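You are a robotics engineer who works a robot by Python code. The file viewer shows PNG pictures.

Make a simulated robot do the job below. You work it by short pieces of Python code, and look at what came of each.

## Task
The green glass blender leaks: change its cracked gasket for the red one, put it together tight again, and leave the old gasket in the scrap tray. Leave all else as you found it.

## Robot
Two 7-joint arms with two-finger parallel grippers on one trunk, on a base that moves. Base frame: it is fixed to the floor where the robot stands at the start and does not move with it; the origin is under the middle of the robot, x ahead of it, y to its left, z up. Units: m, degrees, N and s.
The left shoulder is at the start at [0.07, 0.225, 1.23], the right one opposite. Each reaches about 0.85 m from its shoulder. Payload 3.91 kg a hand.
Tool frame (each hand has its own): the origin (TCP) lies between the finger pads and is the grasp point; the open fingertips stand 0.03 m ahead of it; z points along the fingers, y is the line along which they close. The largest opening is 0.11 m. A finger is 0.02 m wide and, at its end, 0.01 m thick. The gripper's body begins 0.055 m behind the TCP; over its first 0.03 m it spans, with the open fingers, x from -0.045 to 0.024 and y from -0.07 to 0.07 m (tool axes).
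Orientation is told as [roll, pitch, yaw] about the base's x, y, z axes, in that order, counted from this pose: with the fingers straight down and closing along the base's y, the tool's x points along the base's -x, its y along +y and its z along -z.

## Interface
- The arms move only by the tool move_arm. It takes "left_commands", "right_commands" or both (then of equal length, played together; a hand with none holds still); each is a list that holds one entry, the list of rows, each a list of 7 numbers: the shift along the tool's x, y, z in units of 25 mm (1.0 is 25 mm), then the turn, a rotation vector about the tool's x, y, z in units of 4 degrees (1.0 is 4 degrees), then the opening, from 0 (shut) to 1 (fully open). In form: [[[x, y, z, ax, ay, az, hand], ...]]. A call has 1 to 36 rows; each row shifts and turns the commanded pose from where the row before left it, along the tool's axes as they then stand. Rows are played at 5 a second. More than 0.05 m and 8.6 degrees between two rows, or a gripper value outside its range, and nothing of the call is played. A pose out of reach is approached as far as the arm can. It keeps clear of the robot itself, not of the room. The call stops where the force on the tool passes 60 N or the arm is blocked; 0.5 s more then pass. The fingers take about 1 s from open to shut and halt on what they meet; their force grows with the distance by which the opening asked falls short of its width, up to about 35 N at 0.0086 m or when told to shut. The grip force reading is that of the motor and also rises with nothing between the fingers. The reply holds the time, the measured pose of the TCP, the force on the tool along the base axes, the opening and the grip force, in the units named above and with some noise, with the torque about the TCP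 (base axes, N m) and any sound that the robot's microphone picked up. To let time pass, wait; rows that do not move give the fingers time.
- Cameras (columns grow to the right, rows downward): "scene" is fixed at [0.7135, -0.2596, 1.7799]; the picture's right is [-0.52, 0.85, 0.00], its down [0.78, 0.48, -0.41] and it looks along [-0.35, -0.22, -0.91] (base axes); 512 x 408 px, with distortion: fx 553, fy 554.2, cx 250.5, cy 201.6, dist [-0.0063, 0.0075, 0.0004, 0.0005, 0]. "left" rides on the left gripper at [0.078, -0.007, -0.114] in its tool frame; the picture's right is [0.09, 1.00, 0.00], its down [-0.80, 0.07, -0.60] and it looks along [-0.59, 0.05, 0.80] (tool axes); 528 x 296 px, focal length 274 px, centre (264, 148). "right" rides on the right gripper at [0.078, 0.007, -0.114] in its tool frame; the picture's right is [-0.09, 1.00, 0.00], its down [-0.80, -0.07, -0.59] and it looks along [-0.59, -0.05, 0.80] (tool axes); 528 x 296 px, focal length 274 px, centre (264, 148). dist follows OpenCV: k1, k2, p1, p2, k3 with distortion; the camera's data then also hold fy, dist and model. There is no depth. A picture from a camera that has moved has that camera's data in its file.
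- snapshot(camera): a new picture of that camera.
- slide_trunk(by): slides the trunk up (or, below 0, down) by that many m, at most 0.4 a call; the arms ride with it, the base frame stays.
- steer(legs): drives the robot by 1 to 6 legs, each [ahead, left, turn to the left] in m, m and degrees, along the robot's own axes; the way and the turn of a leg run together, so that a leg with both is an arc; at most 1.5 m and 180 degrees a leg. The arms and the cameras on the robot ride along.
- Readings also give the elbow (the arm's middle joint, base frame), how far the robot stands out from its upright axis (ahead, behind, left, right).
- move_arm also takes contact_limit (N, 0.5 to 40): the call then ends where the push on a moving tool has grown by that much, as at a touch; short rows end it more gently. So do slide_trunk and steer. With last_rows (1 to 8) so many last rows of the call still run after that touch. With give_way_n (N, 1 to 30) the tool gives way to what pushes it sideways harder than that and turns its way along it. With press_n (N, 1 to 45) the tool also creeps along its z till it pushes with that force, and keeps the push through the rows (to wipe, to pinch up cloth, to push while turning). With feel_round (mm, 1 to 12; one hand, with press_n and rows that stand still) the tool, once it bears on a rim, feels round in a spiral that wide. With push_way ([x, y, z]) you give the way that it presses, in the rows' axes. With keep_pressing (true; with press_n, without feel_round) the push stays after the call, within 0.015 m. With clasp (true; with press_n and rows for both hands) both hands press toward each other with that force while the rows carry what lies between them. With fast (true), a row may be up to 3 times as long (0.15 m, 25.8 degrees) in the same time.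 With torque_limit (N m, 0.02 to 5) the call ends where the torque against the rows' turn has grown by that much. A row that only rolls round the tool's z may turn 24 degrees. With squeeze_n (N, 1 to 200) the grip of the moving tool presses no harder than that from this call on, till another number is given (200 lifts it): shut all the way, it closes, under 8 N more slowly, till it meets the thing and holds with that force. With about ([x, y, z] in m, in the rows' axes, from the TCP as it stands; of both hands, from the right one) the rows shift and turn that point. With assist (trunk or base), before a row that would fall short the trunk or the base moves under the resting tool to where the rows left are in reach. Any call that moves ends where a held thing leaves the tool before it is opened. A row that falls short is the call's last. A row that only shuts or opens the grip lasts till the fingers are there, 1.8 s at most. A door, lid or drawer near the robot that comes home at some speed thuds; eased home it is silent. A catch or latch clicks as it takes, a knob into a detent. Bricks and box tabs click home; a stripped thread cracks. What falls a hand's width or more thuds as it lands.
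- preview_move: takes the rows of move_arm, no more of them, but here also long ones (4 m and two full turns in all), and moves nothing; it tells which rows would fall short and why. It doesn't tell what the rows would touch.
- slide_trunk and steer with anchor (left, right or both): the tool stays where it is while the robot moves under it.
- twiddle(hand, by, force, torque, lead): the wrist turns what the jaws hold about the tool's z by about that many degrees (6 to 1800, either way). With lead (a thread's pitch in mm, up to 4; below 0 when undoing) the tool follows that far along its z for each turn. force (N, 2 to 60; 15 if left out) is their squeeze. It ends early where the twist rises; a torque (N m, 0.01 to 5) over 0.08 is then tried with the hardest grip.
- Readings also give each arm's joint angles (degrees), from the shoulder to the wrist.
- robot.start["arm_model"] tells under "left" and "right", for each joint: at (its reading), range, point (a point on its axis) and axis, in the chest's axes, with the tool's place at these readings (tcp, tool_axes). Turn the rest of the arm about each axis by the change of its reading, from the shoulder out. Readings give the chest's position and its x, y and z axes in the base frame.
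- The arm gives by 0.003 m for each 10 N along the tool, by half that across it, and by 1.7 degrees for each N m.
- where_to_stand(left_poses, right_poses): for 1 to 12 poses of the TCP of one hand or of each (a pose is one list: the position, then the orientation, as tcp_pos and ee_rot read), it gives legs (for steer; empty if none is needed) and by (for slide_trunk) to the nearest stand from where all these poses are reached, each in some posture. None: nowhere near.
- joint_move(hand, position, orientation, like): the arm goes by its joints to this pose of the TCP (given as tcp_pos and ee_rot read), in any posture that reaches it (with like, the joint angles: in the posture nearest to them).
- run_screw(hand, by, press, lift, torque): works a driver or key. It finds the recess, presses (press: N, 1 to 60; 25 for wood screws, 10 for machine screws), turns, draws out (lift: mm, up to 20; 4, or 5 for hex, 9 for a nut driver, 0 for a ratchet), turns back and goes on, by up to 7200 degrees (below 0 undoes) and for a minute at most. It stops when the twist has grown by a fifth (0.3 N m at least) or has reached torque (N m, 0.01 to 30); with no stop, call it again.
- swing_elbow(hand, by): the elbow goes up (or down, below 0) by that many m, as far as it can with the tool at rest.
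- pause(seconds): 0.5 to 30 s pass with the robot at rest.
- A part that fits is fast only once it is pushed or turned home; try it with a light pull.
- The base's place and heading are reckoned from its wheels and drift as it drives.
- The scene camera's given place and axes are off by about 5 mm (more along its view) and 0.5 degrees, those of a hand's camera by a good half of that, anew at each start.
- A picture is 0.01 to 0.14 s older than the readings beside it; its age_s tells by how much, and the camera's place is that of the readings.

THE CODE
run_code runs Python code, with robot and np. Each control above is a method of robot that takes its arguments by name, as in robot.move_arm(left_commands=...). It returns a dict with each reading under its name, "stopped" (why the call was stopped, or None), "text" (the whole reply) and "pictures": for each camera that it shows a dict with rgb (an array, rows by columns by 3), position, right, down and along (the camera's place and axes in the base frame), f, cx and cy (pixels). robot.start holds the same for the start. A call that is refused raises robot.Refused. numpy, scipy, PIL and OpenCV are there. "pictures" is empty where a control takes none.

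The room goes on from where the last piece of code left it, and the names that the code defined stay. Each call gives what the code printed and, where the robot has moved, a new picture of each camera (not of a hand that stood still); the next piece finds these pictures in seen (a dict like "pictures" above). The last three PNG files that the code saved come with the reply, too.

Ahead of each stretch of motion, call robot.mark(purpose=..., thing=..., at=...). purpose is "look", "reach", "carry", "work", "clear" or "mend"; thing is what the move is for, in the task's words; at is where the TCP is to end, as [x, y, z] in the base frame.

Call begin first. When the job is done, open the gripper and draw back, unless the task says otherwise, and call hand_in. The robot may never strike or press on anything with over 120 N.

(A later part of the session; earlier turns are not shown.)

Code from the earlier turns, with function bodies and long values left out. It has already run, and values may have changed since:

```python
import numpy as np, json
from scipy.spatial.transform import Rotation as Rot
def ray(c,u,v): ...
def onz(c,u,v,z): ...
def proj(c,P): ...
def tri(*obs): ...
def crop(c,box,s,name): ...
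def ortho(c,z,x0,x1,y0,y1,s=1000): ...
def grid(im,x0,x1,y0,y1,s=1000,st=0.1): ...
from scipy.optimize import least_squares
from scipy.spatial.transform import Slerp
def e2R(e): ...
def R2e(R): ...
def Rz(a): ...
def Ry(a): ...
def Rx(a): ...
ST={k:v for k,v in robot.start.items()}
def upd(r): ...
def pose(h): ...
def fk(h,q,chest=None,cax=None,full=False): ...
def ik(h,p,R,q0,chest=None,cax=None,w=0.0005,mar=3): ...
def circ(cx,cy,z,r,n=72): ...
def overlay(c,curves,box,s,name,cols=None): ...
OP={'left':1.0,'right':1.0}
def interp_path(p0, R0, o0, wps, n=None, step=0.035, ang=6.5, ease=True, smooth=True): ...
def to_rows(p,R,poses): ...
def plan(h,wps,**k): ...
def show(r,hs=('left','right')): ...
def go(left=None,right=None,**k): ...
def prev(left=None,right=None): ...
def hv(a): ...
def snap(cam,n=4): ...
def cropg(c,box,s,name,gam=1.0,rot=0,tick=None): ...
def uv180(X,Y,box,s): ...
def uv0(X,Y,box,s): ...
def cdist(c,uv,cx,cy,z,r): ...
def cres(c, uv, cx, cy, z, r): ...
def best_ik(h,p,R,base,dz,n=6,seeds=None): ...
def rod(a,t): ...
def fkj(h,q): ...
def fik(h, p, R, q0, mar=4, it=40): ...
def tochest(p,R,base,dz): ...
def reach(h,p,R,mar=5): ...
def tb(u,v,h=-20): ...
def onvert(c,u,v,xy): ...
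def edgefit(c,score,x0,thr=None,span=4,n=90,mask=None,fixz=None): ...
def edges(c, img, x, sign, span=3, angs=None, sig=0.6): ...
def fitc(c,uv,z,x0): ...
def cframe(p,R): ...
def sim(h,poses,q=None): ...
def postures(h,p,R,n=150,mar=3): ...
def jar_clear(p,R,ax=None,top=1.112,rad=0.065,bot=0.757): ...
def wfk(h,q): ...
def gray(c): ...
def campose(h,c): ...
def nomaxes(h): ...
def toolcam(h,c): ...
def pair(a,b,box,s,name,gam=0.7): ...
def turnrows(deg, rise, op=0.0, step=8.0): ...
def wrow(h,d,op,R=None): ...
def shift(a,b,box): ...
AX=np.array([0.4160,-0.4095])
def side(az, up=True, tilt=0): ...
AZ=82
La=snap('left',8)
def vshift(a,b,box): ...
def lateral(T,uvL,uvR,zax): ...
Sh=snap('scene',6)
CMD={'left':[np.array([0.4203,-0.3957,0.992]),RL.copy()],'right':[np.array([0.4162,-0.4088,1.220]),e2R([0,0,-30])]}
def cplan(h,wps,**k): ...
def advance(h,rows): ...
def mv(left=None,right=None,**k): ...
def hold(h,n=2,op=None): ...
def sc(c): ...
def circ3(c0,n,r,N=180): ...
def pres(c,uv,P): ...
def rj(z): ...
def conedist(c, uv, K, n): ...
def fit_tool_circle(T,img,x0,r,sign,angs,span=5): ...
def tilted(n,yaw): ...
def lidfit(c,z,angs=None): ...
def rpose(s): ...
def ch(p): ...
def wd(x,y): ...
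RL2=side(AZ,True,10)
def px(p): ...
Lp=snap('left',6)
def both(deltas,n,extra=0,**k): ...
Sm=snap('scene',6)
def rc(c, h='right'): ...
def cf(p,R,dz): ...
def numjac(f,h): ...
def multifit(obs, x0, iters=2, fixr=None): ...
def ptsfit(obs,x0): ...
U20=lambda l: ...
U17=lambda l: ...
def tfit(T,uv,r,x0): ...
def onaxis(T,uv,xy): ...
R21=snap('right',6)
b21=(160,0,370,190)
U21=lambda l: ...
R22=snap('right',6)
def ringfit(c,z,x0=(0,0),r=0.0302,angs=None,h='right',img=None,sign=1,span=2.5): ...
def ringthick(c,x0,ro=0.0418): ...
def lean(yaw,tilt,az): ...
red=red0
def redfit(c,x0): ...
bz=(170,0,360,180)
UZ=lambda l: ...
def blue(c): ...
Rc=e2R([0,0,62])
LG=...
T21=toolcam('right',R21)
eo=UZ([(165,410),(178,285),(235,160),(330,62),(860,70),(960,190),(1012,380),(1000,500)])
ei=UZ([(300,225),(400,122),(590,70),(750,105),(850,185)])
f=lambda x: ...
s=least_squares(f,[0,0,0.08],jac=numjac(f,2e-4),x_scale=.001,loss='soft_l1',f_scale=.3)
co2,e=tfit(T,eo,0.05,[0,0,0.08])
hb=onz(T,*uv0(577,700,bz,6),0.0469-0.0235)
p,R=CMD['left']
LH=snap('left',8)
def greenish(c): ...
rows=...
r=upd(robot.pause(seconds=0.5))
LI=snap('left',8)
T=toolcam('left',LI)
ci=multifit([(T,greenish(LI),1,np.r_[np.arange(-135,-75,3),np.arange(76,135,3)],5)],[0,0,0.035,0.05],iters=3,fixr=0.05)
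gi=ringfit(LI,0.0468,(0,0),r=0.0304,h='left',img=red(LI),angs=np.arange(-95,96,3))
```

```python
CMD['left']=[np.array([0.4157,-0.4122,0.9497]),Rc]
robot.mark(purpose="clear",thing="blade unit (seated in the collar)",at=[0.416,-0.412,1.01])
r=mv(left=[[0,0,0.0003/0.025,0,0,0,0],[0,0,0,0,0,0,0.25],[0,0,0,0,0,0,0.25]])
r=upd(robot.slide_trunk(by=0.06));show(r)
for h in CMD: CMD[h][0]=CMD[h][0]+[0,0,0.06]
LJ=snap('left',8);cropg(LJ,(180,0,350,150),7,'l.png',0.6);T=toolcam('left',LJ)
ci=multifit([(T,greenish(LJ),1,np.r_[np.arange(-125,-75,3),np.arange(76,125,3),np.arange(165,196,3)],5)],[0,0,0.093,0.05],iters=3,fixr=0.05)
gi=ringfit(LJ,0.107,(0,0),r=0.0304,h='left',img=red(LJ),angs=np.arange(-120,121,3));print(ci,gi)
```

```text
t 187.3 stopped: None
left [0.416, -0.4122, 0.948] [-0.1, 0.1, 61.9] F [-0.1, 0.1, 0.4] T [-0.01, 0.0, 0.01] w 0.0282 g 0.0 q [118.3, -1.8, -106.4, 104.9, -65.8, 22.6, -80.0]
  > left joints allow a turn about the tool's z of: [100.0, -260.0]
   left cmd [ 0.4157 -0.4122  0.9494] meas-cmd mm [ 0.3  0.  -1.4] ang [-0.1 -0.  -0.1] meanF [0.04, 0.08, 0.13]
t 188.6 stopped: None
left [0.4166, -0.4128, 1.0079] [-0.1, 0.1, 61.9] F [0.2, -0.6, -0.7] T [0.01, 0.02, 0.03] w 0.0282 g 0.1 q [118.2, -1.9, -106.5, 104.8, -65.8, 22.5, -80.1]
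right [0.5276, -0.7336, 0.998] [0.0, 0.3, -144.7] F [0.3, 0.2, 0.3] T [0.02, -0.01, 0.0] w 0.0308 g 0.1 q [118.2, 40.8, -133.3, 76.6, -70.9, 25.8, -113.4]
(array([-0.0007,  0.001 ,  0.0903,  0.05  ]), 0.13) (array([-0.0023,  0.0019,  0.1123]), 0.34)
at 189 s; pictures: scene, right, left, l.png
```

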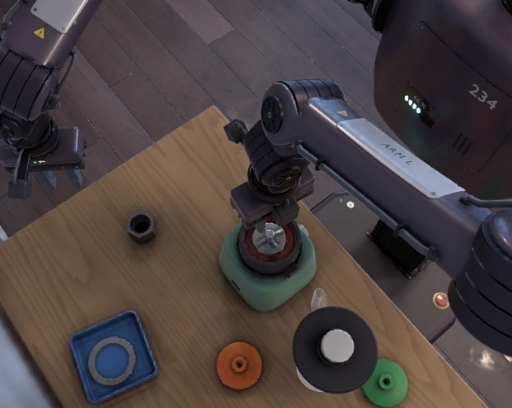

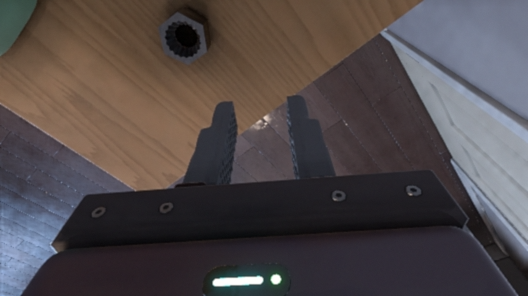

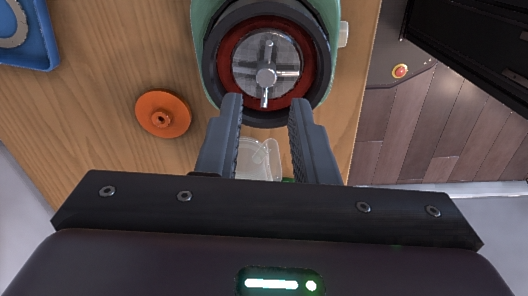

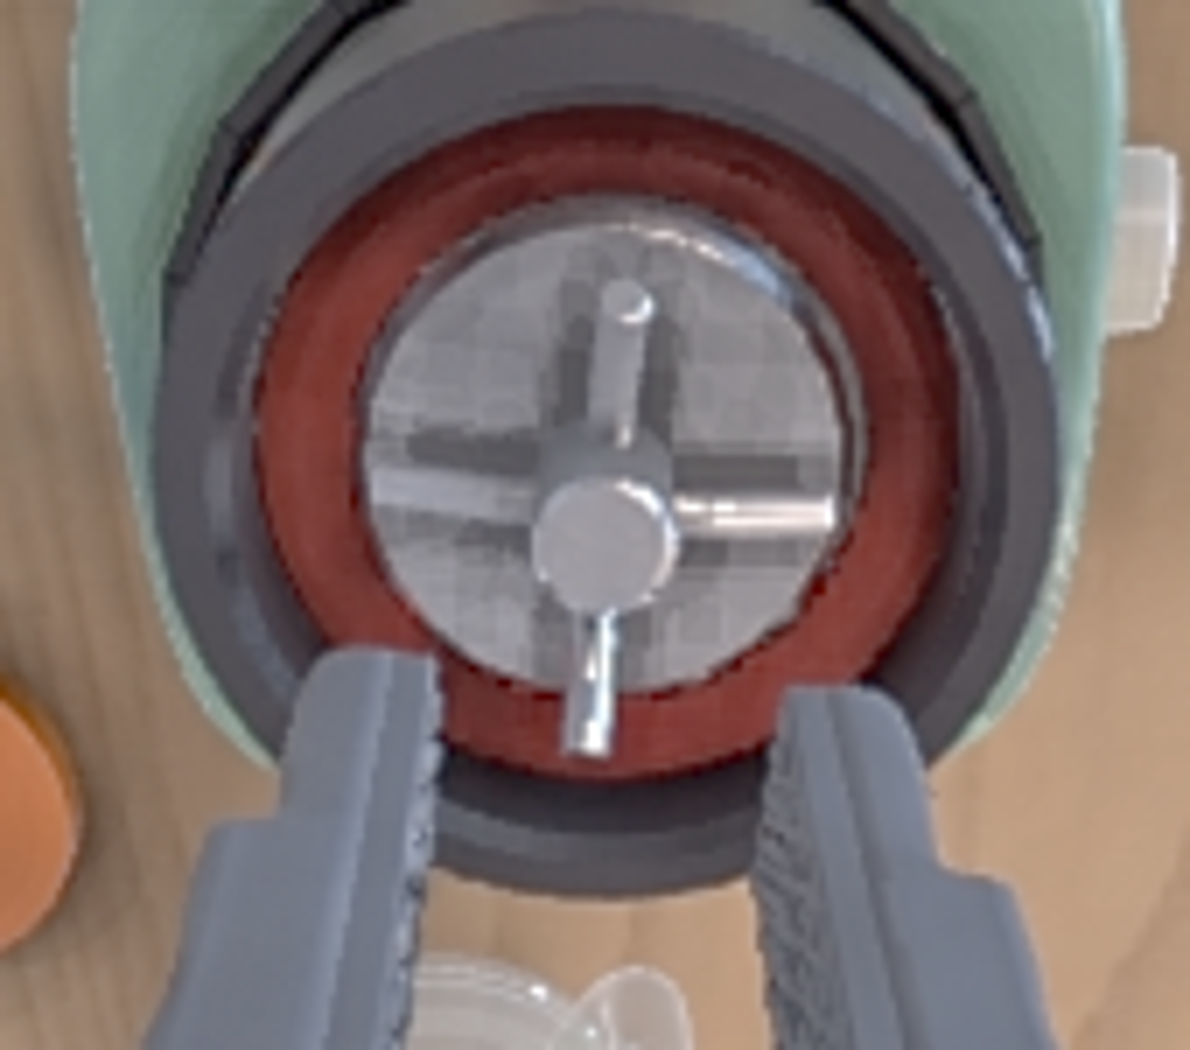

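```python
JA=np.array([0.5285,-0.2325])
sl_=Slerp([0,1],Rot.from_matrix([Rc,RL2]))
pre=np.r_[JA,0.85]+0.115*hv(AZ)+0.001*hv(AZ-90)
wl=[(np.array([0.455,-0.33,1.05]),sl_(0.1).as_matrix(),0.5),(np.array([0.535,-0.16,1.05]),sl_(0.45).as_matrix(),0.9),(np.array([0.552,-0.095,0.96]),sl_(0.9).as_matrix(),1.0),(pre,RL2,1.0)]
Rk=e2R([0,0,-42])
wr=[(np.array([0.52,-0.62,1.04]),e2R([0,0,-115]),0.4),(np.array([0.52,-0.40,1.07]),e2R([0,0,-70]),0.6),(np.r_[JA,1.04],Rk,0.68)]
psl=interp_path(*CMD['left'],OP['left'],wl,n=24);psr=interp_path(*CMD['right'],OP['right'],wr,n=24)
print([round(float(jar_clear(p,R,ax=JA,top=0.982)),3) for p,R,o in psl]);print([round(float(jar_clear(p,R,ax=JA,top=0.982)),3) for p,R,o in psr])
print([round(float(np.linalg.norm(a[0]-b[0])),2) for a,b in zip(psl,psr)])
L=to_rows(*CMD['left'],psl);Rr=to_rows(*CMD['right'],psr);p_=prev(left=L,right=Rr)
print(sim('left',psl)[-1],sim('right',psr)[-1])
```

```text
[0.128, 0.118, 0.098, 0.08, 0.061, 0.045, 0.039, 0.04, 0.039, 0.041, 0.042, 0.046, 0.047, 0.049, 0.051, 0.051, 0.054, 0.058, 0.061, 0.059, 0.055, 0.049, 0.043, 0.04]
[0.365, 0.357, 0.341, 0.323, 0.306, 0.29, 0.274, 0.259, 0.245, 0.233, 0.222, 0.213, 0.189, 0.162, 0.136, 0.111, 0.088, 0.068, 0.054, 0.048, 0.043, 0.036, 0.031, 0.028]
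[0.34, 0.34, 0.34, 0.34, 0.35, 0.35, 0.36, 0.36, 0.37, 0.37, 0.37, 0.36, 0.35, 0.34, 0.32, 0.31, 0.3, 0.28, 0.27, 0.25, 0.24, 0.23, 0.22, 0.22]
every row is in reach
(array([  71.7461,   70.7099, -139.8702,   93.2483,   37.1577,   52.781 , -119.6506]), np.float64(3.6972610581006603e-06)) (array([ 124.8046,  -10.8524, -111.198 ,   89.2274,  -61.8118,   34.3227, -146.1852]), np.float64(1.263635386961656e-06))
at 189 s; pictures: scene
```

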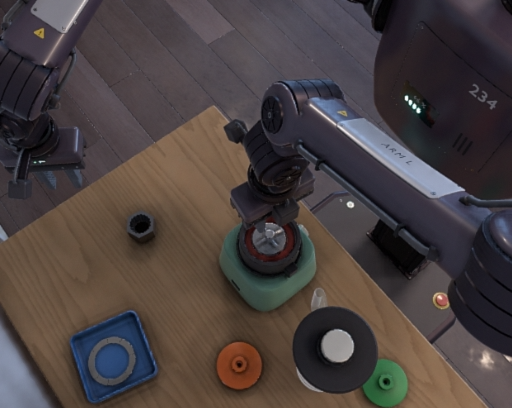

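```python
robot.mark(purpose="reach",thing="blender jar (left hand on its body, right on the knob)",at=[0.5313,-0.222,0.8435])
r=mv(left=L+hold('left',1,1.0),right=Rr+hold('right',1,0.68),squeeze_n=200)
LK=snap('left',6);R33=snap('right',6);x33=lidfit(R33,0.092,np.r_[np.arange(50,310,4)]);print(x33)
overlay(LK,[circ(*JA,z,0.0435+(z-0.797)*0.108) for z in (0.80,0.843,0.88)],(130,0,400,190),4.5,'l.png')
```

```text
t 194.5 stopped: None
left [0.5466, -0.1193, 0.8471] [0.7, 80.2, 82.3] F [-0.2, -0.1, 0.2] T [-0.05, -0.03, 0.01] w 0.1088 g 0.2 q [60.6, 74.3, -123.1, 94.4, 24.9, 54.8, -126.8]
right [0.5268, -0.2348, 1.041] [0.3, -0.3, -41.9] F [0.0, -0.7, 0.4] T [0.02, 0.0, 0.02] w 0.0736 g 0.0 q [125.4, -9.8, -110.9, 91.0, -61.5, 33.6, -145.5]
  > left joints allow a turn about the tool's z of: [50.0, -350.0]
  > right joints allow a turn about the tool's z of: [320.0, -30.0]
   left cmd [ 0.5455 -0.1188  0.85  ] meas-cmd mm [ 1.1 -0.5 -2.9] ang [-0.2  0.1 -0.4] meanF None
   right cmd [ 0.5285 -0.2325  1.04  ] meas-cmd mm [-1.7 -2.3  1. ] ang [ 0.  -0.4  0.1] meanF None
(array([-0.0021,  0.0019,  0.0909]), 0.635468717469993)
at 195 s; pictures: scene, right, left, l.png
```

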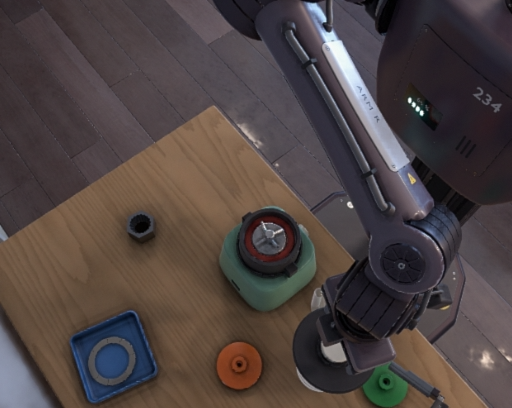

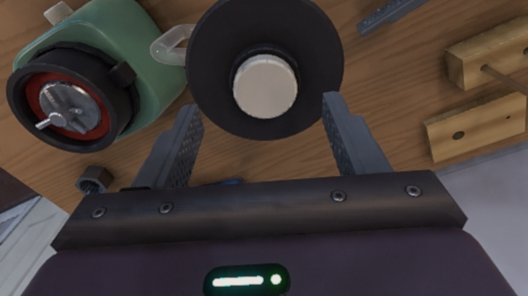

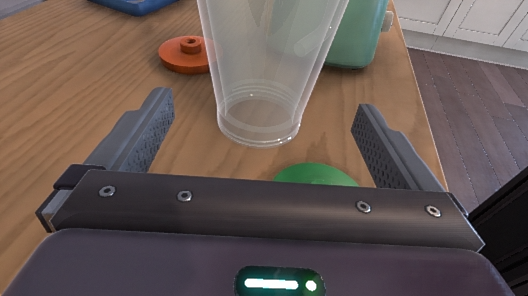

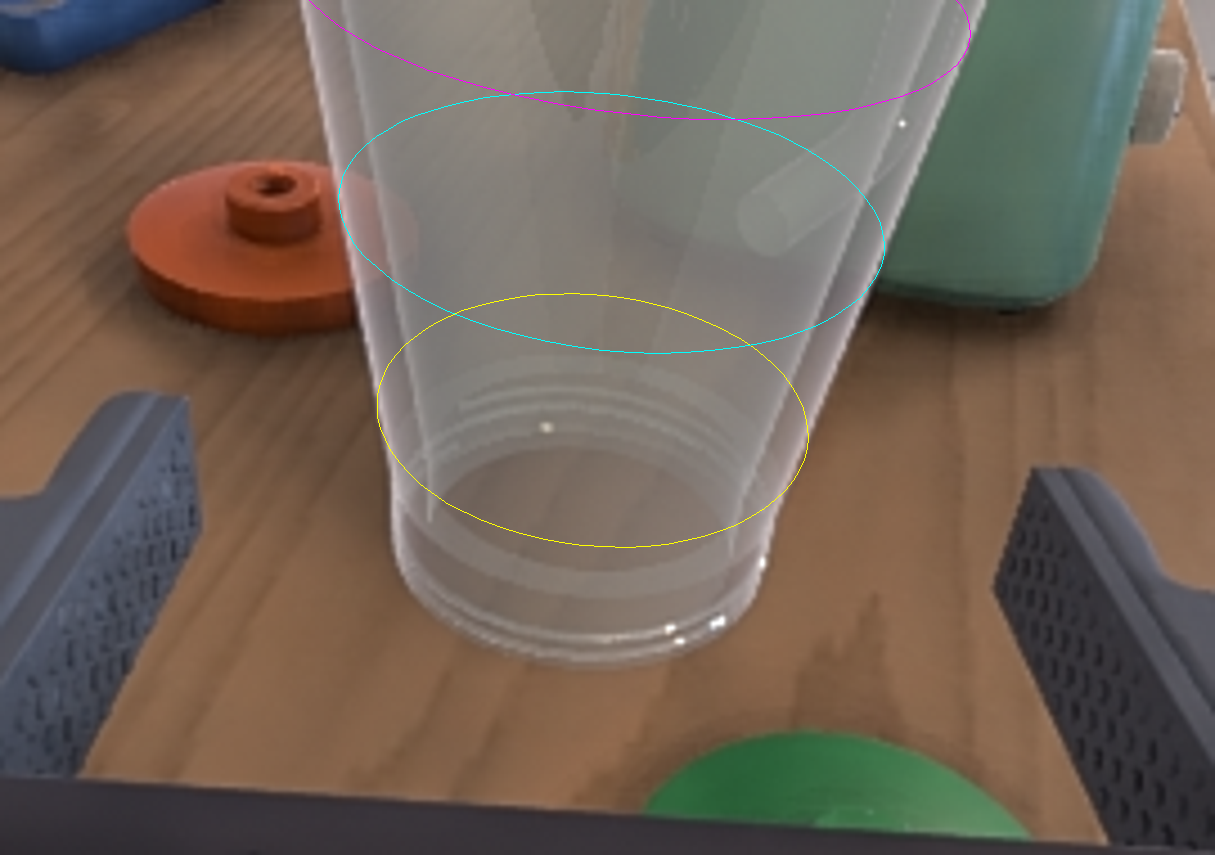

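```python
p,R=CMD['right'];x=x33[0]
tr_=p+R@np.array([x[0]+0.0008,x[1],x[2]-0.0362])
tl_=np.r_[JA,0.8455]+0.012*hv(AZ)+0.0002*hv(AZ-90)
L=cplan('left',[(tl_+0.045*hv(AZ)+[0,0,0.001],RL2,1.0),(tl_,RL2,1.0)],n=8)+hold('left',1,1.0)
Rr=cplan('right',[(tr_+[0,0,0.025],R,0.66),(tr_,R,0.62)],n=8)+hold('right',1,0.62)
r=mv(left=L,right=Rr,contact_limit=5)
LL=snap('left',6);R34=snap('right',6);x34=lidfit(R34,0.036,np.r_[np.arange(60,100,4),np.arange(160,204,4),np.arange(262,322,4)]);print(x34)
def jar_lat(c):
    g=gray(c);out=[]
    return g
pair(Lp,LL,(110,0,480,190),2.1,'l.png',0.8)
print(shift(Lp,LL,(168,125,190,165)),shift(Lp,LL,(335,135,372,172)))
```

```text
t 199.1 stopped: None
left [0.5301, -0.2209, 0.8454] [0.7, 80.2, 82.3] F [-0.8, 0.7, -0.4] T [0.01, -0.02, 0.04] w 0.1088 g 0.2 q [59.5, 64.2, -120.0, 98.9, 22.7, 40.6, -127.8]
right [0.5282, -0.2351, 0.9864] [0.2, -0.3, -41.9] F [-0.1, -0.7, -0.6] T [0.03, 0.01, 0.0] w 0.0685 g 0.1 q [119.5, -12.1, -115.1, 90.1, -58.0, 28.1, -144.6]
  > left joints allow a turn about the tool's z of: [50.0, -320.0]
  > right joints allow a turn about the tool's z of: [330.0, -30.0]
   left cmd [ 0.5304 -0.2206  0.8455] meas-cmd mm [-0.3 -0.3 -0.1] ang [-0.2  0.1 -0.4] meanF None
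   right cmd [ 0.5308 -0.2319  0.9853] meas-cmd mm [-2.6 -3.2  1.1] ang [-0.1 -0.4  0.1] meanF None
(array([-0.0004,  0.0006,  0.038 ]), 0.7544402058080582)
[-4.182  -0.6452  1.0847] [ 2.1404 -9.6787  1.1326]
at 199 s; pictures: scene, right, left, l.png
```

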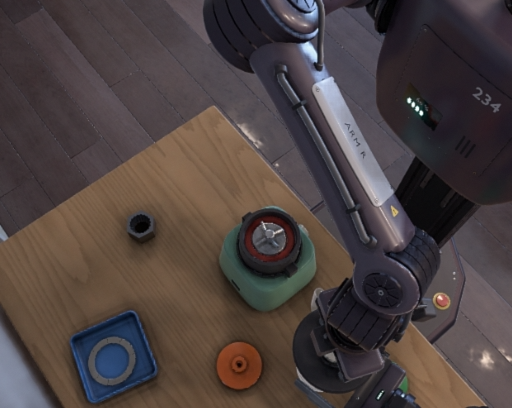

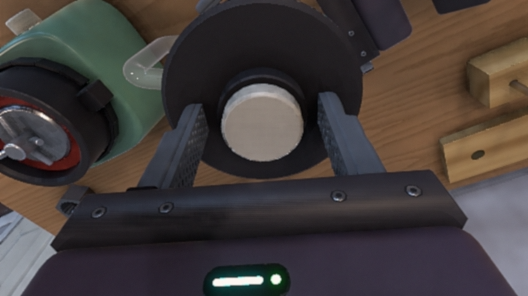

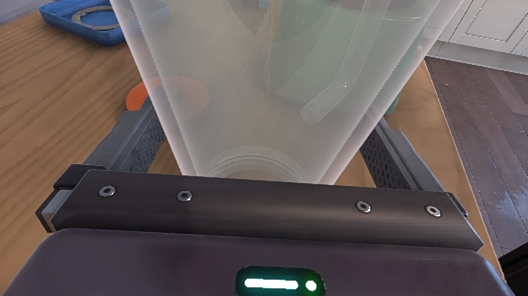

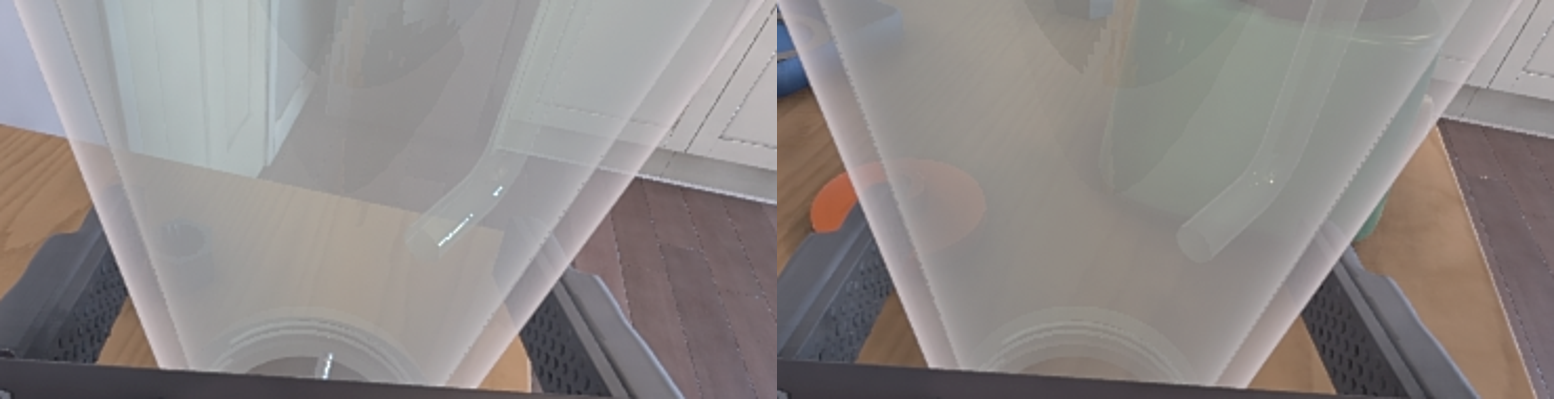

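```python
L=[[0,-0.0013/0.025,0,0,0,0,1.0]]+hold('left',2,1.0)+[[0]*7]*3
Rr=[[0.0002/0.025,0.0005/0.025,0.0014/0.025,0,0,0,0.56]]+[[0]*7]*5
r=mv(left=L,right=Rr)
PL1=CMD['left'][0].copy();PR1=CMD['right'][0].copy();Rk=CMD['right'][1]
robot.mark(purpose="carry",thing="blender jar (back onto its collar)",at=[0.416,-0.410,1.132])
L=cplan('left',[(PL1+[0,0,0.0135],RL2,0)],n=4)+hold('left',2,0)
Rr=cplan('right',[(PR1+[0,0,0.0105],Rk,0)],n=4)+hold('right',2,0)
r=mv(left=L,right=Rr)
R35=snap('right',6);print(lidfit(R35,0.036,np.r_[np.arange(60,100,4),np.arange(160,204,4),np.arange(262,322,4)]));LM=snap('left',6)
```

```text
t 201.8 stopped: None
left [0.5311, -0.222, 0.8443] [0.7, 80.3, 82.5] F [-0.7, 0.5, 2.7] T [-0.05, -0.05, 0.05] w 0.1007 g 35.0 q [59.2, 63.9, -119.6, 98.2, 23.0, 40.9, -127.4]
right [0.5293, -0.2323, 0.9844] [0.2, -0.2, -41.9] F [-2.1, -0.3, 2.1] T [0.02, -0.01, 0.02] w 0.0524 g 34.2 q [119.3, -12.5, -115.3, 89.5, -58.0, 28.4, -144.9]
  > left joints allow a turn about the tool's z of: [50.0, -320.0]
  > right joints allow a turn about the tool's z of: [330.0, -30.0]
   left cmd [ 0.5317 -0.2208  0.8455] meas-cmd mm [-0.6 -1.2 -1.2] ang [-0.3  0.2 -0.2] meanF [-0.15, 0.44, 0.84]
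   right cmd [ 0.5309 -0.2314  0.9839] meas-cmd mm [-1.6 -0.9  0.5] ang [ 0.  -0.3  0.1] meanF [-1.46, -0.49, 1.98]
t 203.1 stopped: None
left [0.5328, -0.2212, 0.8539] [1.9, 80.1, 83.5] F [1.6, 1.5, -11.2] T [0.07, -0.02, 0.01] w 0.1007 g 34.6 q [60.9, 65.8, -119.9, 100.7, 21.1, 40.3, -127.8]
right [0.5306, -0.2329, 0.9963] [0.1, -0.3, -41.9] F [-1.1, -1.1, 2.2] T [-0.06, -0.04, -0.01] w 0.0524 g 34.6 q [120.6, -12.3, -114.4, 89.7, -58.8, 29.4, -144.8]
  > left joints allow a turn about the tool's z of: [50.0, -320.0]
  > right joints allow a turn about the tool's z of: [330.0, -30.0]
   left cmd [ 0.5317 -0.2208  0.859 ] meas-cmd mm [ 1.1 -0.4 -5.1] ang [-0.1  0.3 -0.4] meanF [0.61, 0.61, -10.72]
   right cmd [ 0.5309 -0.2314  0.9944] meas-cmd mm [-0.3 -1.5  1.9] ang [-0.1 -0.3  0.1] meanF [-0.41, -1.21, 0.37]
(array([-0.0007,  0.    ,  0.0375]), 0.7809880642425967)
at 203 s; pictures: scene, right, left
```

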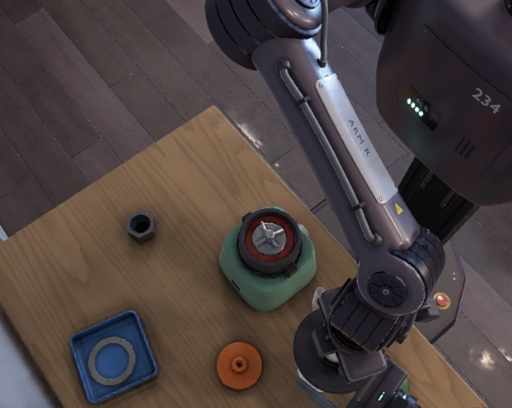

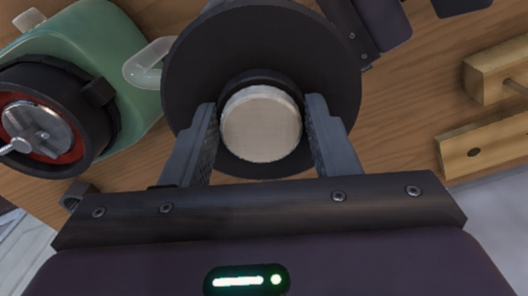

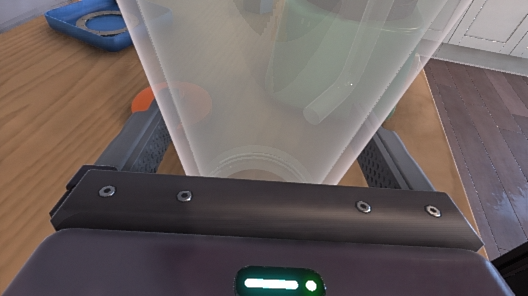

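```python
dd=np.array([-0.1140,-0.1772,0]);dz=1.1715-CMD['right'][0][2]
wp=[np.array([0,0,dz-0.075]),dd*0.1+[0,0,dz-0.02],dd*0.5+[0,0,dz+0.006],dd*0.88+[0,0,dz+0.006],dd+[0,0,dz]]
L,Rr=both(wp,26,2)
for x in Rr[:2]: x[2]+=0.0003/0.025
p_=prev(left=L,right=Rr)
if 'every row' in p_['text']:
    r=mv(left=L,right=Rr)
    Ss=snap('scene',8);LN=snap('left',8);R36=snap('right',6)
    print('lid vs lift-off',shift(Sm,Ss,(226,160,246,205)),shift(Sm,Ss,(250,205,295,224)),'neck',shift(Sm,Ss,(245,224,262,238)))
    pair(Sm,Ss,(215,140,335,300),6,'s.png',0.6)
```

```text
every row is in reach
t 208.9 stopped: None
left [0.4178, -0.3995, 1.0337] [-0.6, 79.6, 81.1] F [0.2, 0.7, -19.3] T [0.23, -0.2, -0.04] w 0.1007 g 34.3 q [76.1, 52.6, -112.3, 132.4, 10.5, -3.6, -118.5]
right [0.4147, -0.4107, 1.1758] [0.1, -0.4, -41.7] F [0.0, -1.2, 8.5] T [-0.12, 0.07, 0.01] w 0.0524 g 34.9 q [149.6, 29.2, -110.3, 122.1, -71.1, 48.3, -156.9]
  > left joints allow a turn about the tool's z of: [60.0, -300.0]
  > right joints allow a turn about the tool's z of: [330.0, -20.0]
   left cmd [ 0.4177 -0.398   1.0361] meas-cmd mm [ 0.1 -1.5 -2.4] ang [ 0.4 -0.2 -0.3] meanF [-0.2, 1.0, -19.16]
   right cmd [ 0.4169 -0.4086  1.1709] meas-cmd mm [-2.2 -2.1  4.9] ang [-0.2 -0.4  0.3] meanF [0.39, -0.95, 8.48]
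lid vs lift-off [-0.7533 -0.8854  0.9899] [-0.8256 -1.0096  0.9984] neck [-0.72   -0.5802  1.0085]
at 209 s; pictures: scene, right, left, s.png
```

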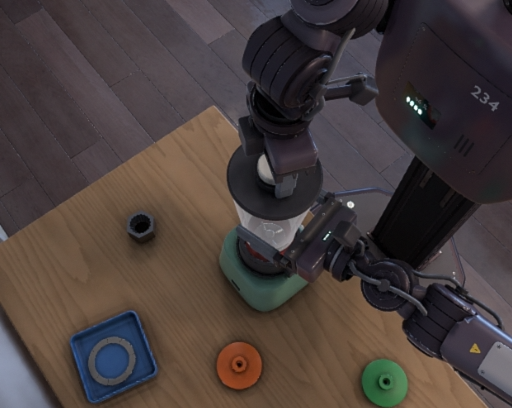

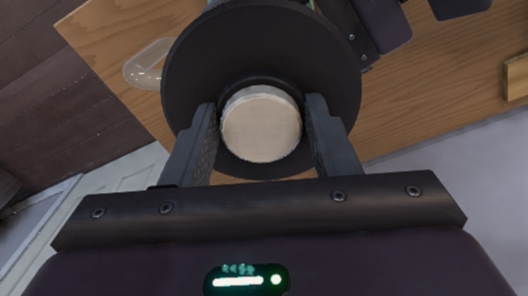

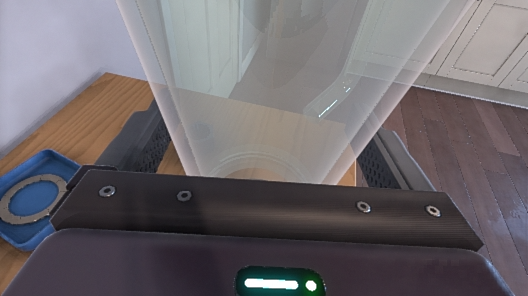

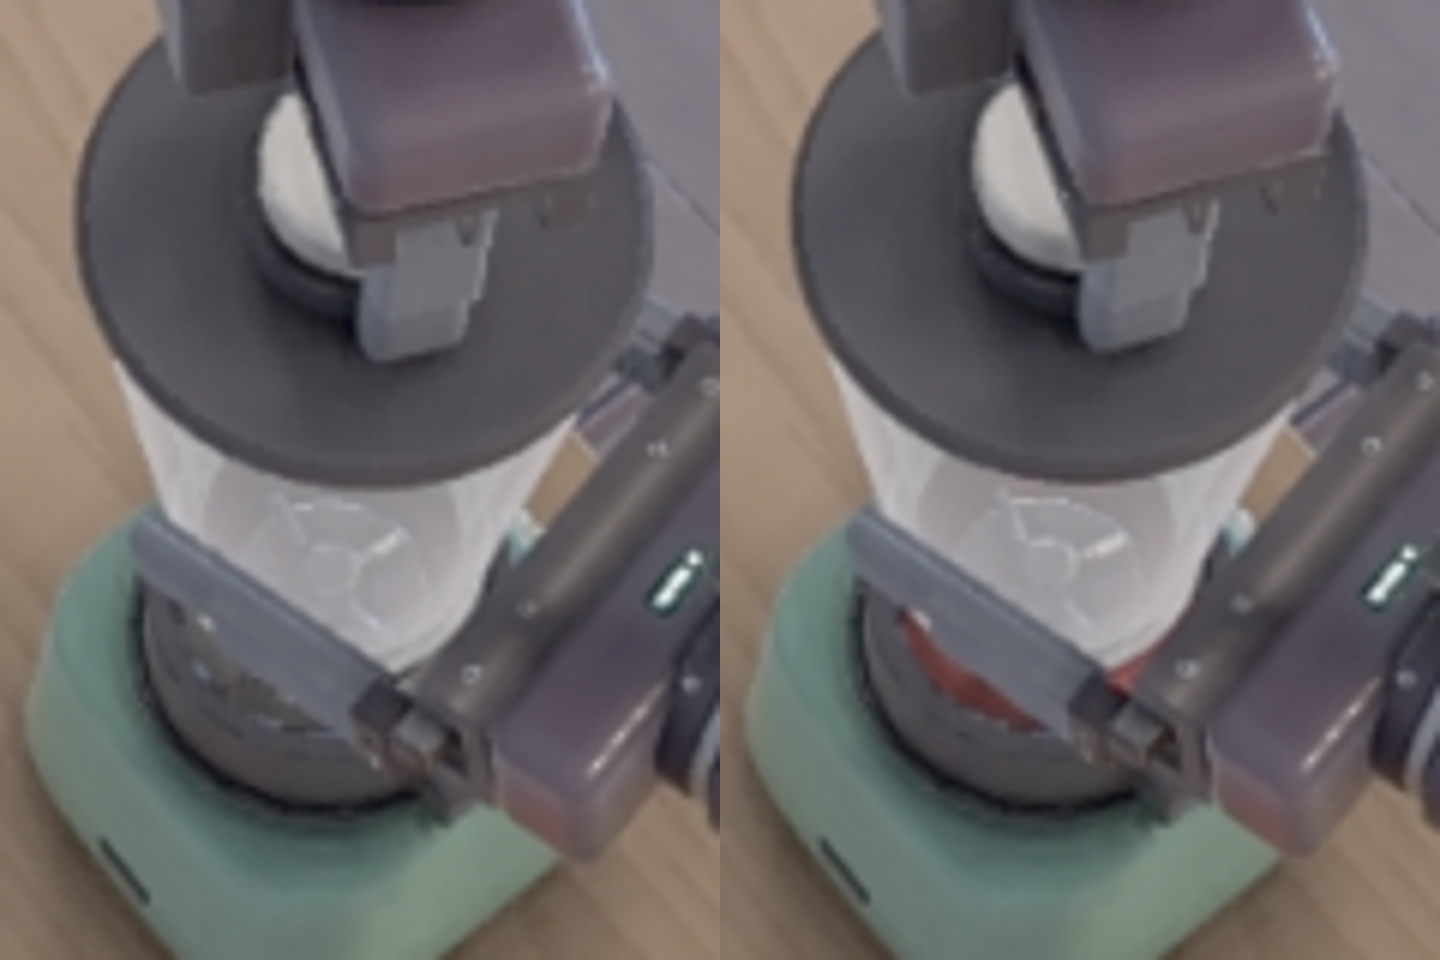

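```python
L,Rr=both([np.array([0.0005,0.0014,-0.010]),np.array([0.0005,0.0014,-0.033])],8,2)
for x in Rr[:2]: x[2]-=0.0007/0.025
r=mv(left=L,right=Rr)
St=snap('scene',8);pair(Sh,St,(215,140,335,300),6,'s.png',0.6)
LO=snap('left',6)
```

```text
t 211.7 stopped: None
left [0.4183, -0.3975, 1.0003] [1.3, 79.7, 82.9] F [0.8, -0.6, -16.9] T [0.24, -0.04, -0.03] w 0.1007 g 34.9 q [71.8, 51.5, -114.1, 128.8, 13.4, -1.1, -122.7]
right [0.4169, -0.4098, 1.143] [0.5, -0.1, -41.8] F [-1.2, 0.6, 5.7] T [0.09, 0.08, 0.07] w 0.0524 g 34.6 q [145.5, 29.7, -111.1, 124.8, -68.3, 43.0, -154.0]
  > left joints allow a turn about the tool's z of: [50.0, -300.0]
  > right joints allow a turn about the tool's z of: [330.0, -20.0]
   left cmd [ 0.4182 -0.3966  1.0031] meas-cmd mm [ 0.1 -0.9 -2.8] ang [ 0.3  0.2 -0.4] meanF [0.17, -0.48, -15.76]
   right cmd [ 0.4174 -0.4072  1.1393] meas-cmd mm [-0.5 -2.6  3.7] ang [ 0.3 -0.4  0.2] meanF [-0.04, 0.38, 5.07]
at 212 s; pictures: scene, right, left, s.png
```

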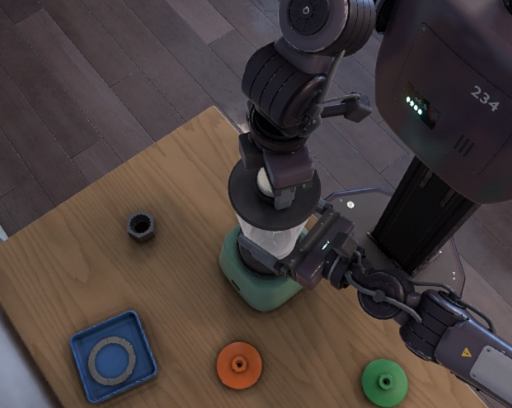

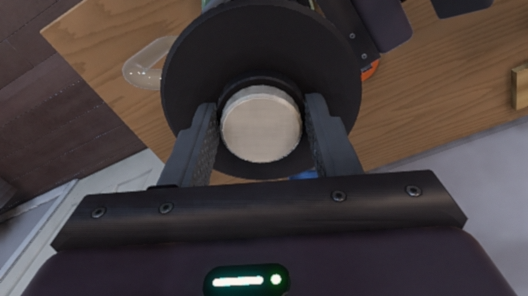

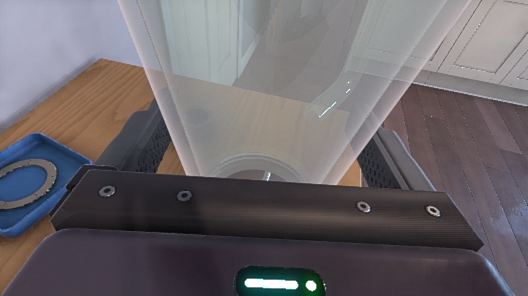

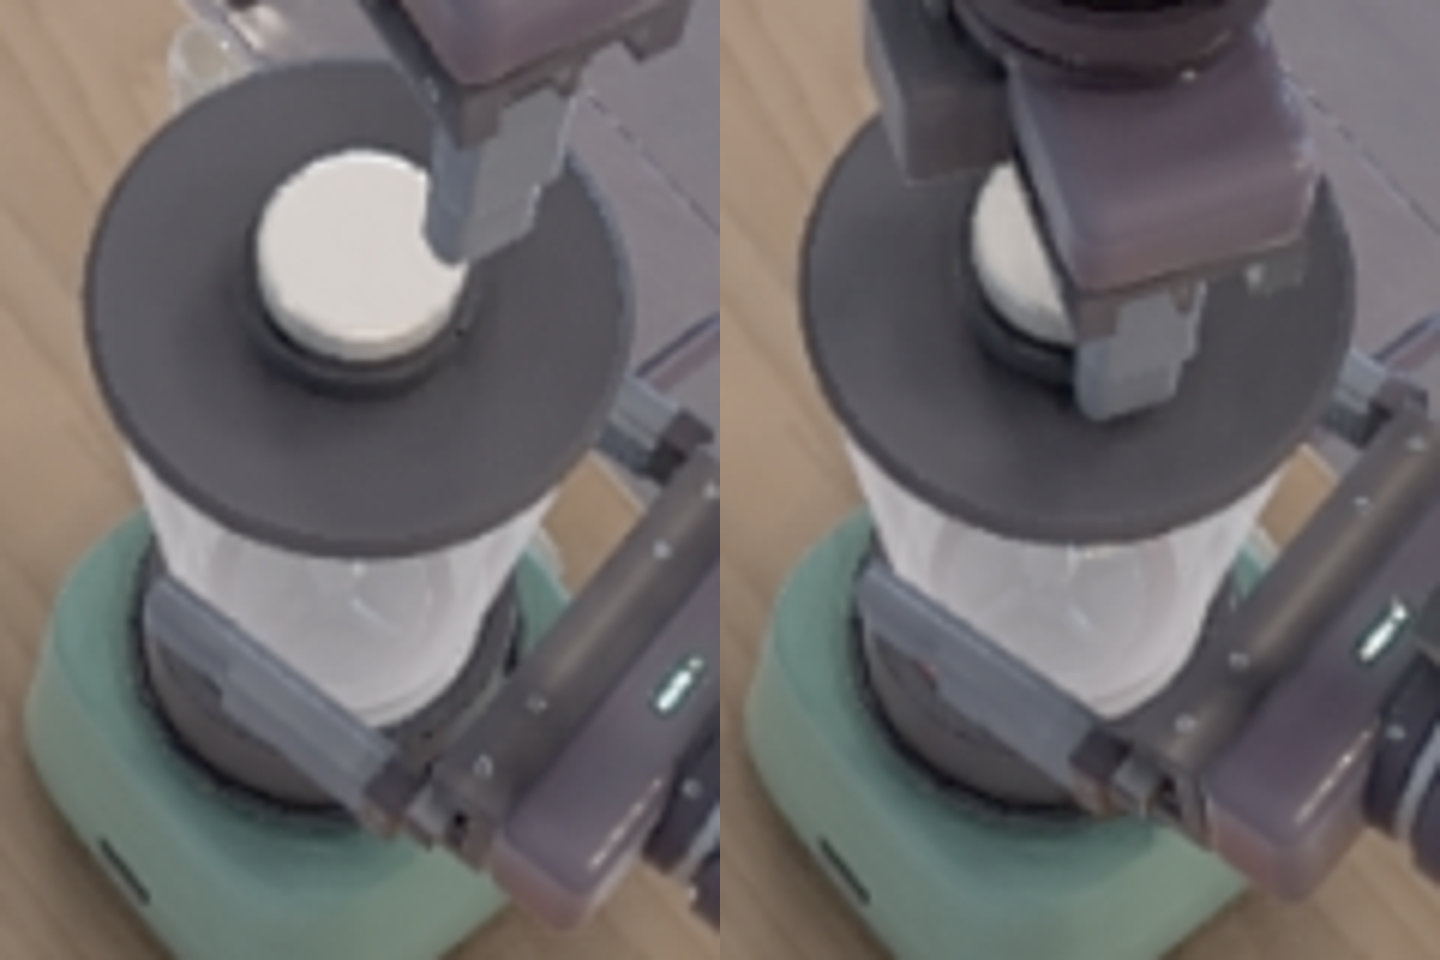

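```python
Sp=snap('scene');Lp=snap('left');Rp=snap('right')
cropg(Sp,(150,130,370,330),4,'s.png',0.8)
cropg(Lp,(0,0,528,296),2,'l.png',0.8)
cropg(Rp,(0,0,528,296),2,'r.png',0.8)
print(ST['text'])
```

```text
time: 211.7
left_tcp_pos: [0.4183, -0.3975, 1.0003]
left_ee_rot: [1.3, 79.7, 82.9]
left_wrist_force: [0.8, -0.6, -16.9]
left_mean force: [0.17, -0.48, -15.76]
left_ft_torque: [0.24, -0.04, -0.03]
left_gripper_width: 0.1007
left_grip_force: 34.9
left_joint angles: [71.8, 51.5, -114.1, 128.8, 13.4, -1.1, -122.7]
left_elbow: [0.5127, 0.1186, 1.1617]
right_tcp_pos: [0.4169, -0.4098, 1.143]
right_ee_rot: [0.5, -0.1, -41.8]
right_wrist_force: [-1.2, 0.6, 5.7]
right_mean force: [-0.04, 0.38, 5.07]
right_ft_torque: [0.09, 0.08, 0.07]
right_gripper_width: 0.0524
right_grip_force: 34.6
right_joint angles: [145.5, 29.7, -111.1, 124.8, -68.3, 43.0, -154.0]
right_elbow: [0.2047, -0.6253, 1.4516]
left joints allow a turn about the tool's z of: [50.0, -300.0]
right joints allow a turn about the tool's z of: [330.0, -20.0]
trunk travel left (down, up): [-0.727, 0.213]
robot x, y, heading: [0.1135, -0.2112, -20.4]
stands out: [0.415, 0.265, 0.521, 0.428]
chest position: [0.1191, -0.213, 1.2305]
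chest axes: [[0.9366, -0.3504, -0.0039], [0.3504, 0.9366, -0.0001], [0.0037, -0.0013, 1.0]]
at 212 s; pictures: s.png, l.png, r.png
```

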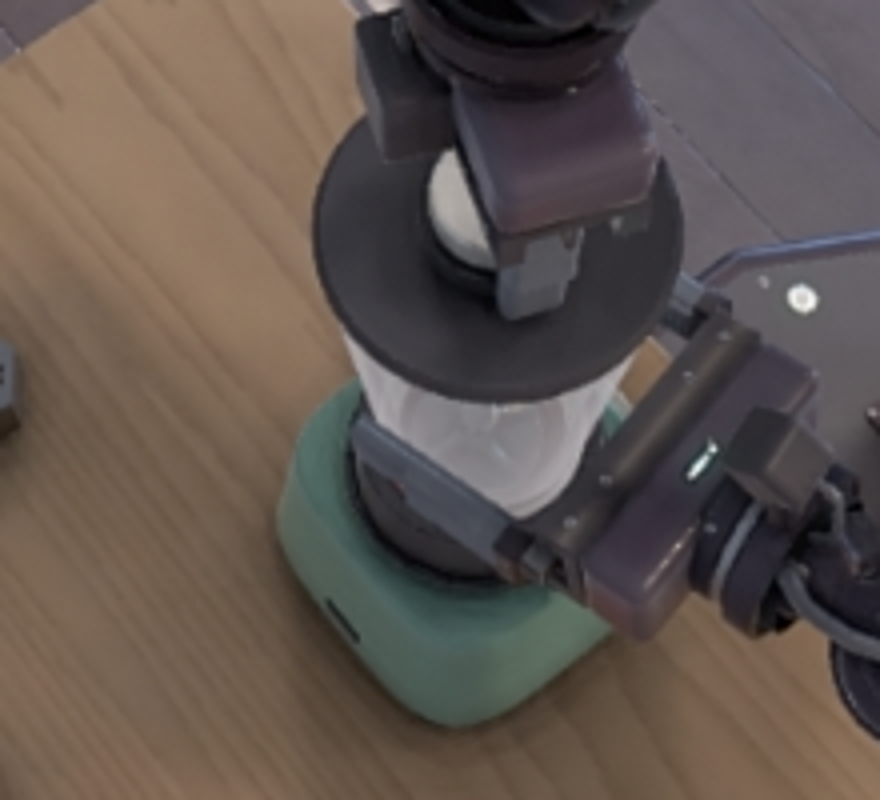

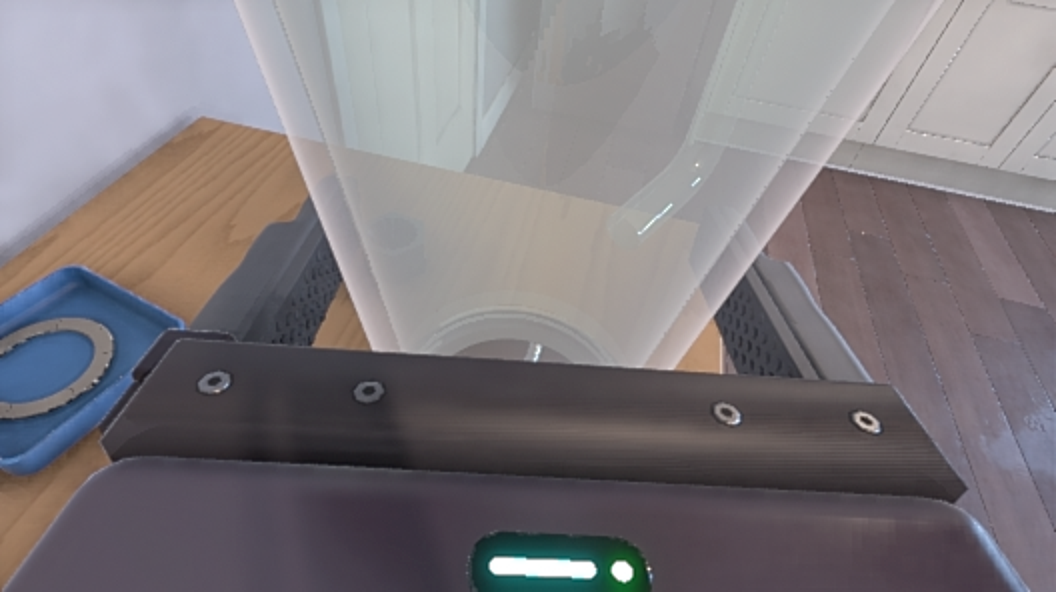

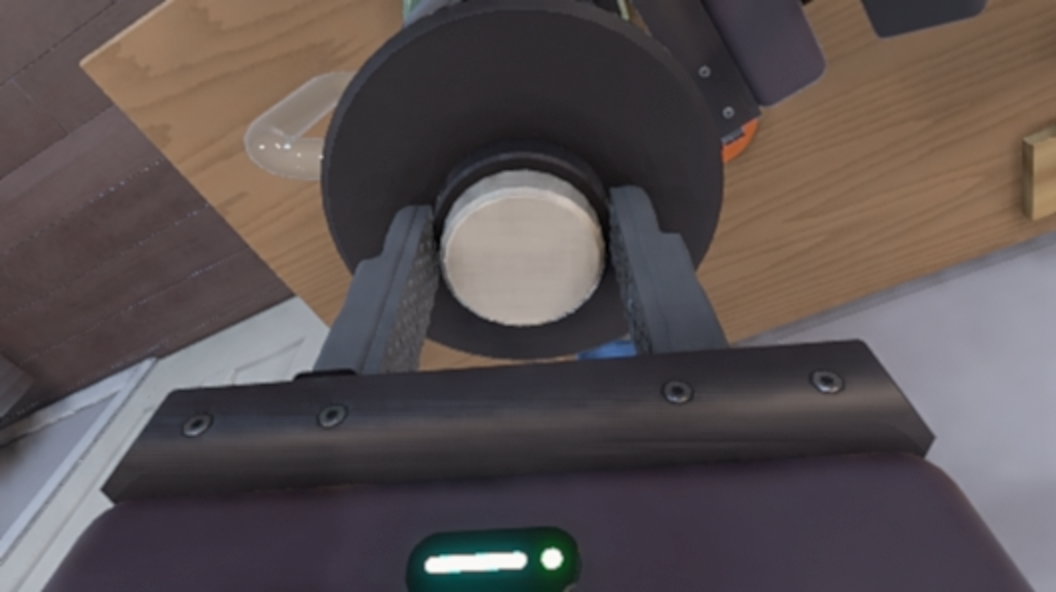

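```python
robot.mark(purpose='carry',thing='blender jar onto its collar',at=[0.4169,-0.4098,1.133])
L,Rr=both([np.array([0,0,-0.0108])],8,3)
r=mv(left=L,right=Rr,contact_limit=22)
```

```text
t 214.0 stopped: None
left [0.4174, -0.3971, 0.9924] [0.8, 80.0, 82.6] F [-0.9, -3.8, -13.3] T [0.17, -0.01, -0.05] w 0.1007 g 34.5 q [70.5, 50.9, -114.5, 127.5, 14.4, -0.1, -123.8]
right [0.4147, -0.4086, 1.1341] [0.3, -0.3, -41.7] F [-2.0, 1.6, 12.2] T [-0.05, 0.16, 0.07] w 0.0524 g 34.9 q [144.4, 29.4, -111.4, 125.4, -67.7, 41.5, -153.4]
  > left joints allow a turn about the tool's z of: [50.0, -310.0]
  > right joints allow a turn about the tool's z of: [320.0, -20.0]
   left cmd [ 0.4182 -0.3966  0.9923] meas-cmd mm [-0.8 -0.5  0.1] ang [ 0.   0.1 -0.2] meanF [-0.93, -4.0, -13.14]
   right cmd [ 0.4174 -0.4072  1.1285] meas-cmd mm [-2.7 -1.4  5.6] ang [ 0.  -0.4  0.3] meanF [-0.61, 2.57, 13.06]
at 214 s; pictures: scene, right, left
```

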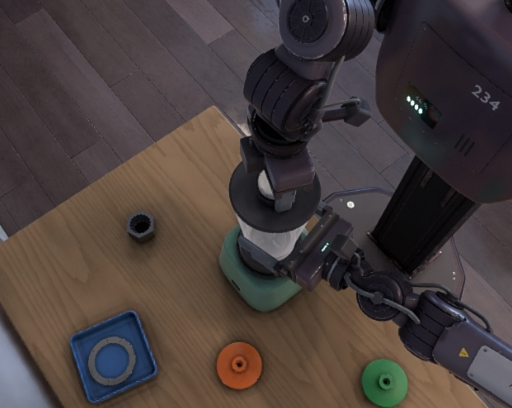

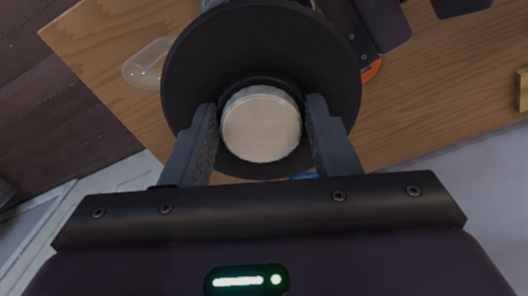

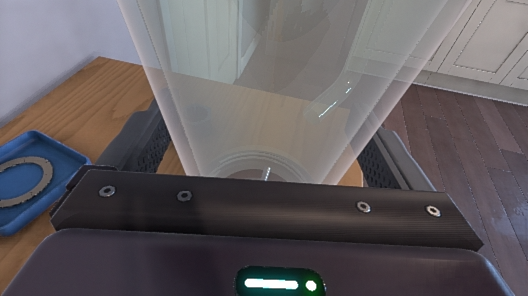

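```python
print(AX, hv(82))
tgt=np.r_[np.array(AX[:2])+0.19*hv(82)[:2],0.992]
robot.mark(purpose='clear',thing='blender jar',at=[float(x) for x in tgt])
p,R=CMD['left']
L=hold('left',3,1.0)
OP['left']=1.0
L+=cplan('left',[(tgt,R,1.0)],n=9)
Rr=cplan('right',[(np.array([0.4174,-0.4072,1.1305]),CMD['right'][1],0)],n=3)
Rr+=hold('right',len(L)-len(Rr),0)
print(np.round(L,2))
r=mv(left=L,right=Rr)
Lq=snap('left');Sq=snap('scene');Rq=snap('right')
cropg(Lq,(0,0,528,296),2,'l.png',0.8)
pair(La,Lq,(130,60,400,296),2.5,'p.png')
```

```text
[ 0.416  -0.4095] [0.1392 0.9903 0.    ]
[[ 0.    0.    0.    0.    0.    0.    1.  ]
 [ 0.    0.    0.    0.    0.    0.    1.  ]
 [ 0.    0.    0.    0.    0.    0.    1.  ]
 [-0.06  0.   -0.34  0.   -0.    0.    1.  ]
 [-0.13  0.   -0.73  0.    0.    0.    1.  ]
 [-0.17  0.   -0.97  0.    0.    0.    1.  ]
 [-0.17  0.   -0.97  0.    0.    0.    1.  ]
 [-0.17  0.   -0.97  0.    0.    0.    1.  ]
 [-0.17  0.   -0.97  0.    0.    0.    1.  ]
 [-0.17  0.   -0.97  0.    0.    0.    1.  ]
 [-0.13  0.   -0.73  0.    0.    0.    1.  ]
 [-0.06  0.   -0.34  0.    0.    0.    1.  ]]
t 218.1 stopped: None
left [0.4423, -0.2223, 0.9896] [1.3, 80.0, 82.9] F [-0.1, 0.0, 0.9] T [0.0, 0.02, 0.0] w 0.11 g 0.0 q [71.9, 90.5, -118.5, 135.0, 1.8, 29.9, -134.4]
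right [0.4147, -0.4085, 1.134] [0.2, -0.3, -41.8] F [-0.9, -0.7, 8.9] T [-0.03, 0.08, 0.02] w 0.0524 g 34.9 q [144.3, 29.5, -111.6, 125.3, -67.8, 41.4, -153.6]
  > left joints allow a turn about the tool's z of: [30.0, -300.0]
  > right joints allow a turn about the tool's z of: [320.0, -20.0]
   left cmd [ 0.4424 -0.2213  0.992 ] meas-cmd mm [-0.1 -1.  -2.4] ang [ 0.   0.2 -0.4] meanF None
   right cmd [ 0.4174 -0.4072  1.1305] meas-cmd mm [-2.7 -1.3  3.5] ang [-0.1 -0.4  0.2] meanF None
at 218 s; pictures: scene, left, l.png, p.png
```

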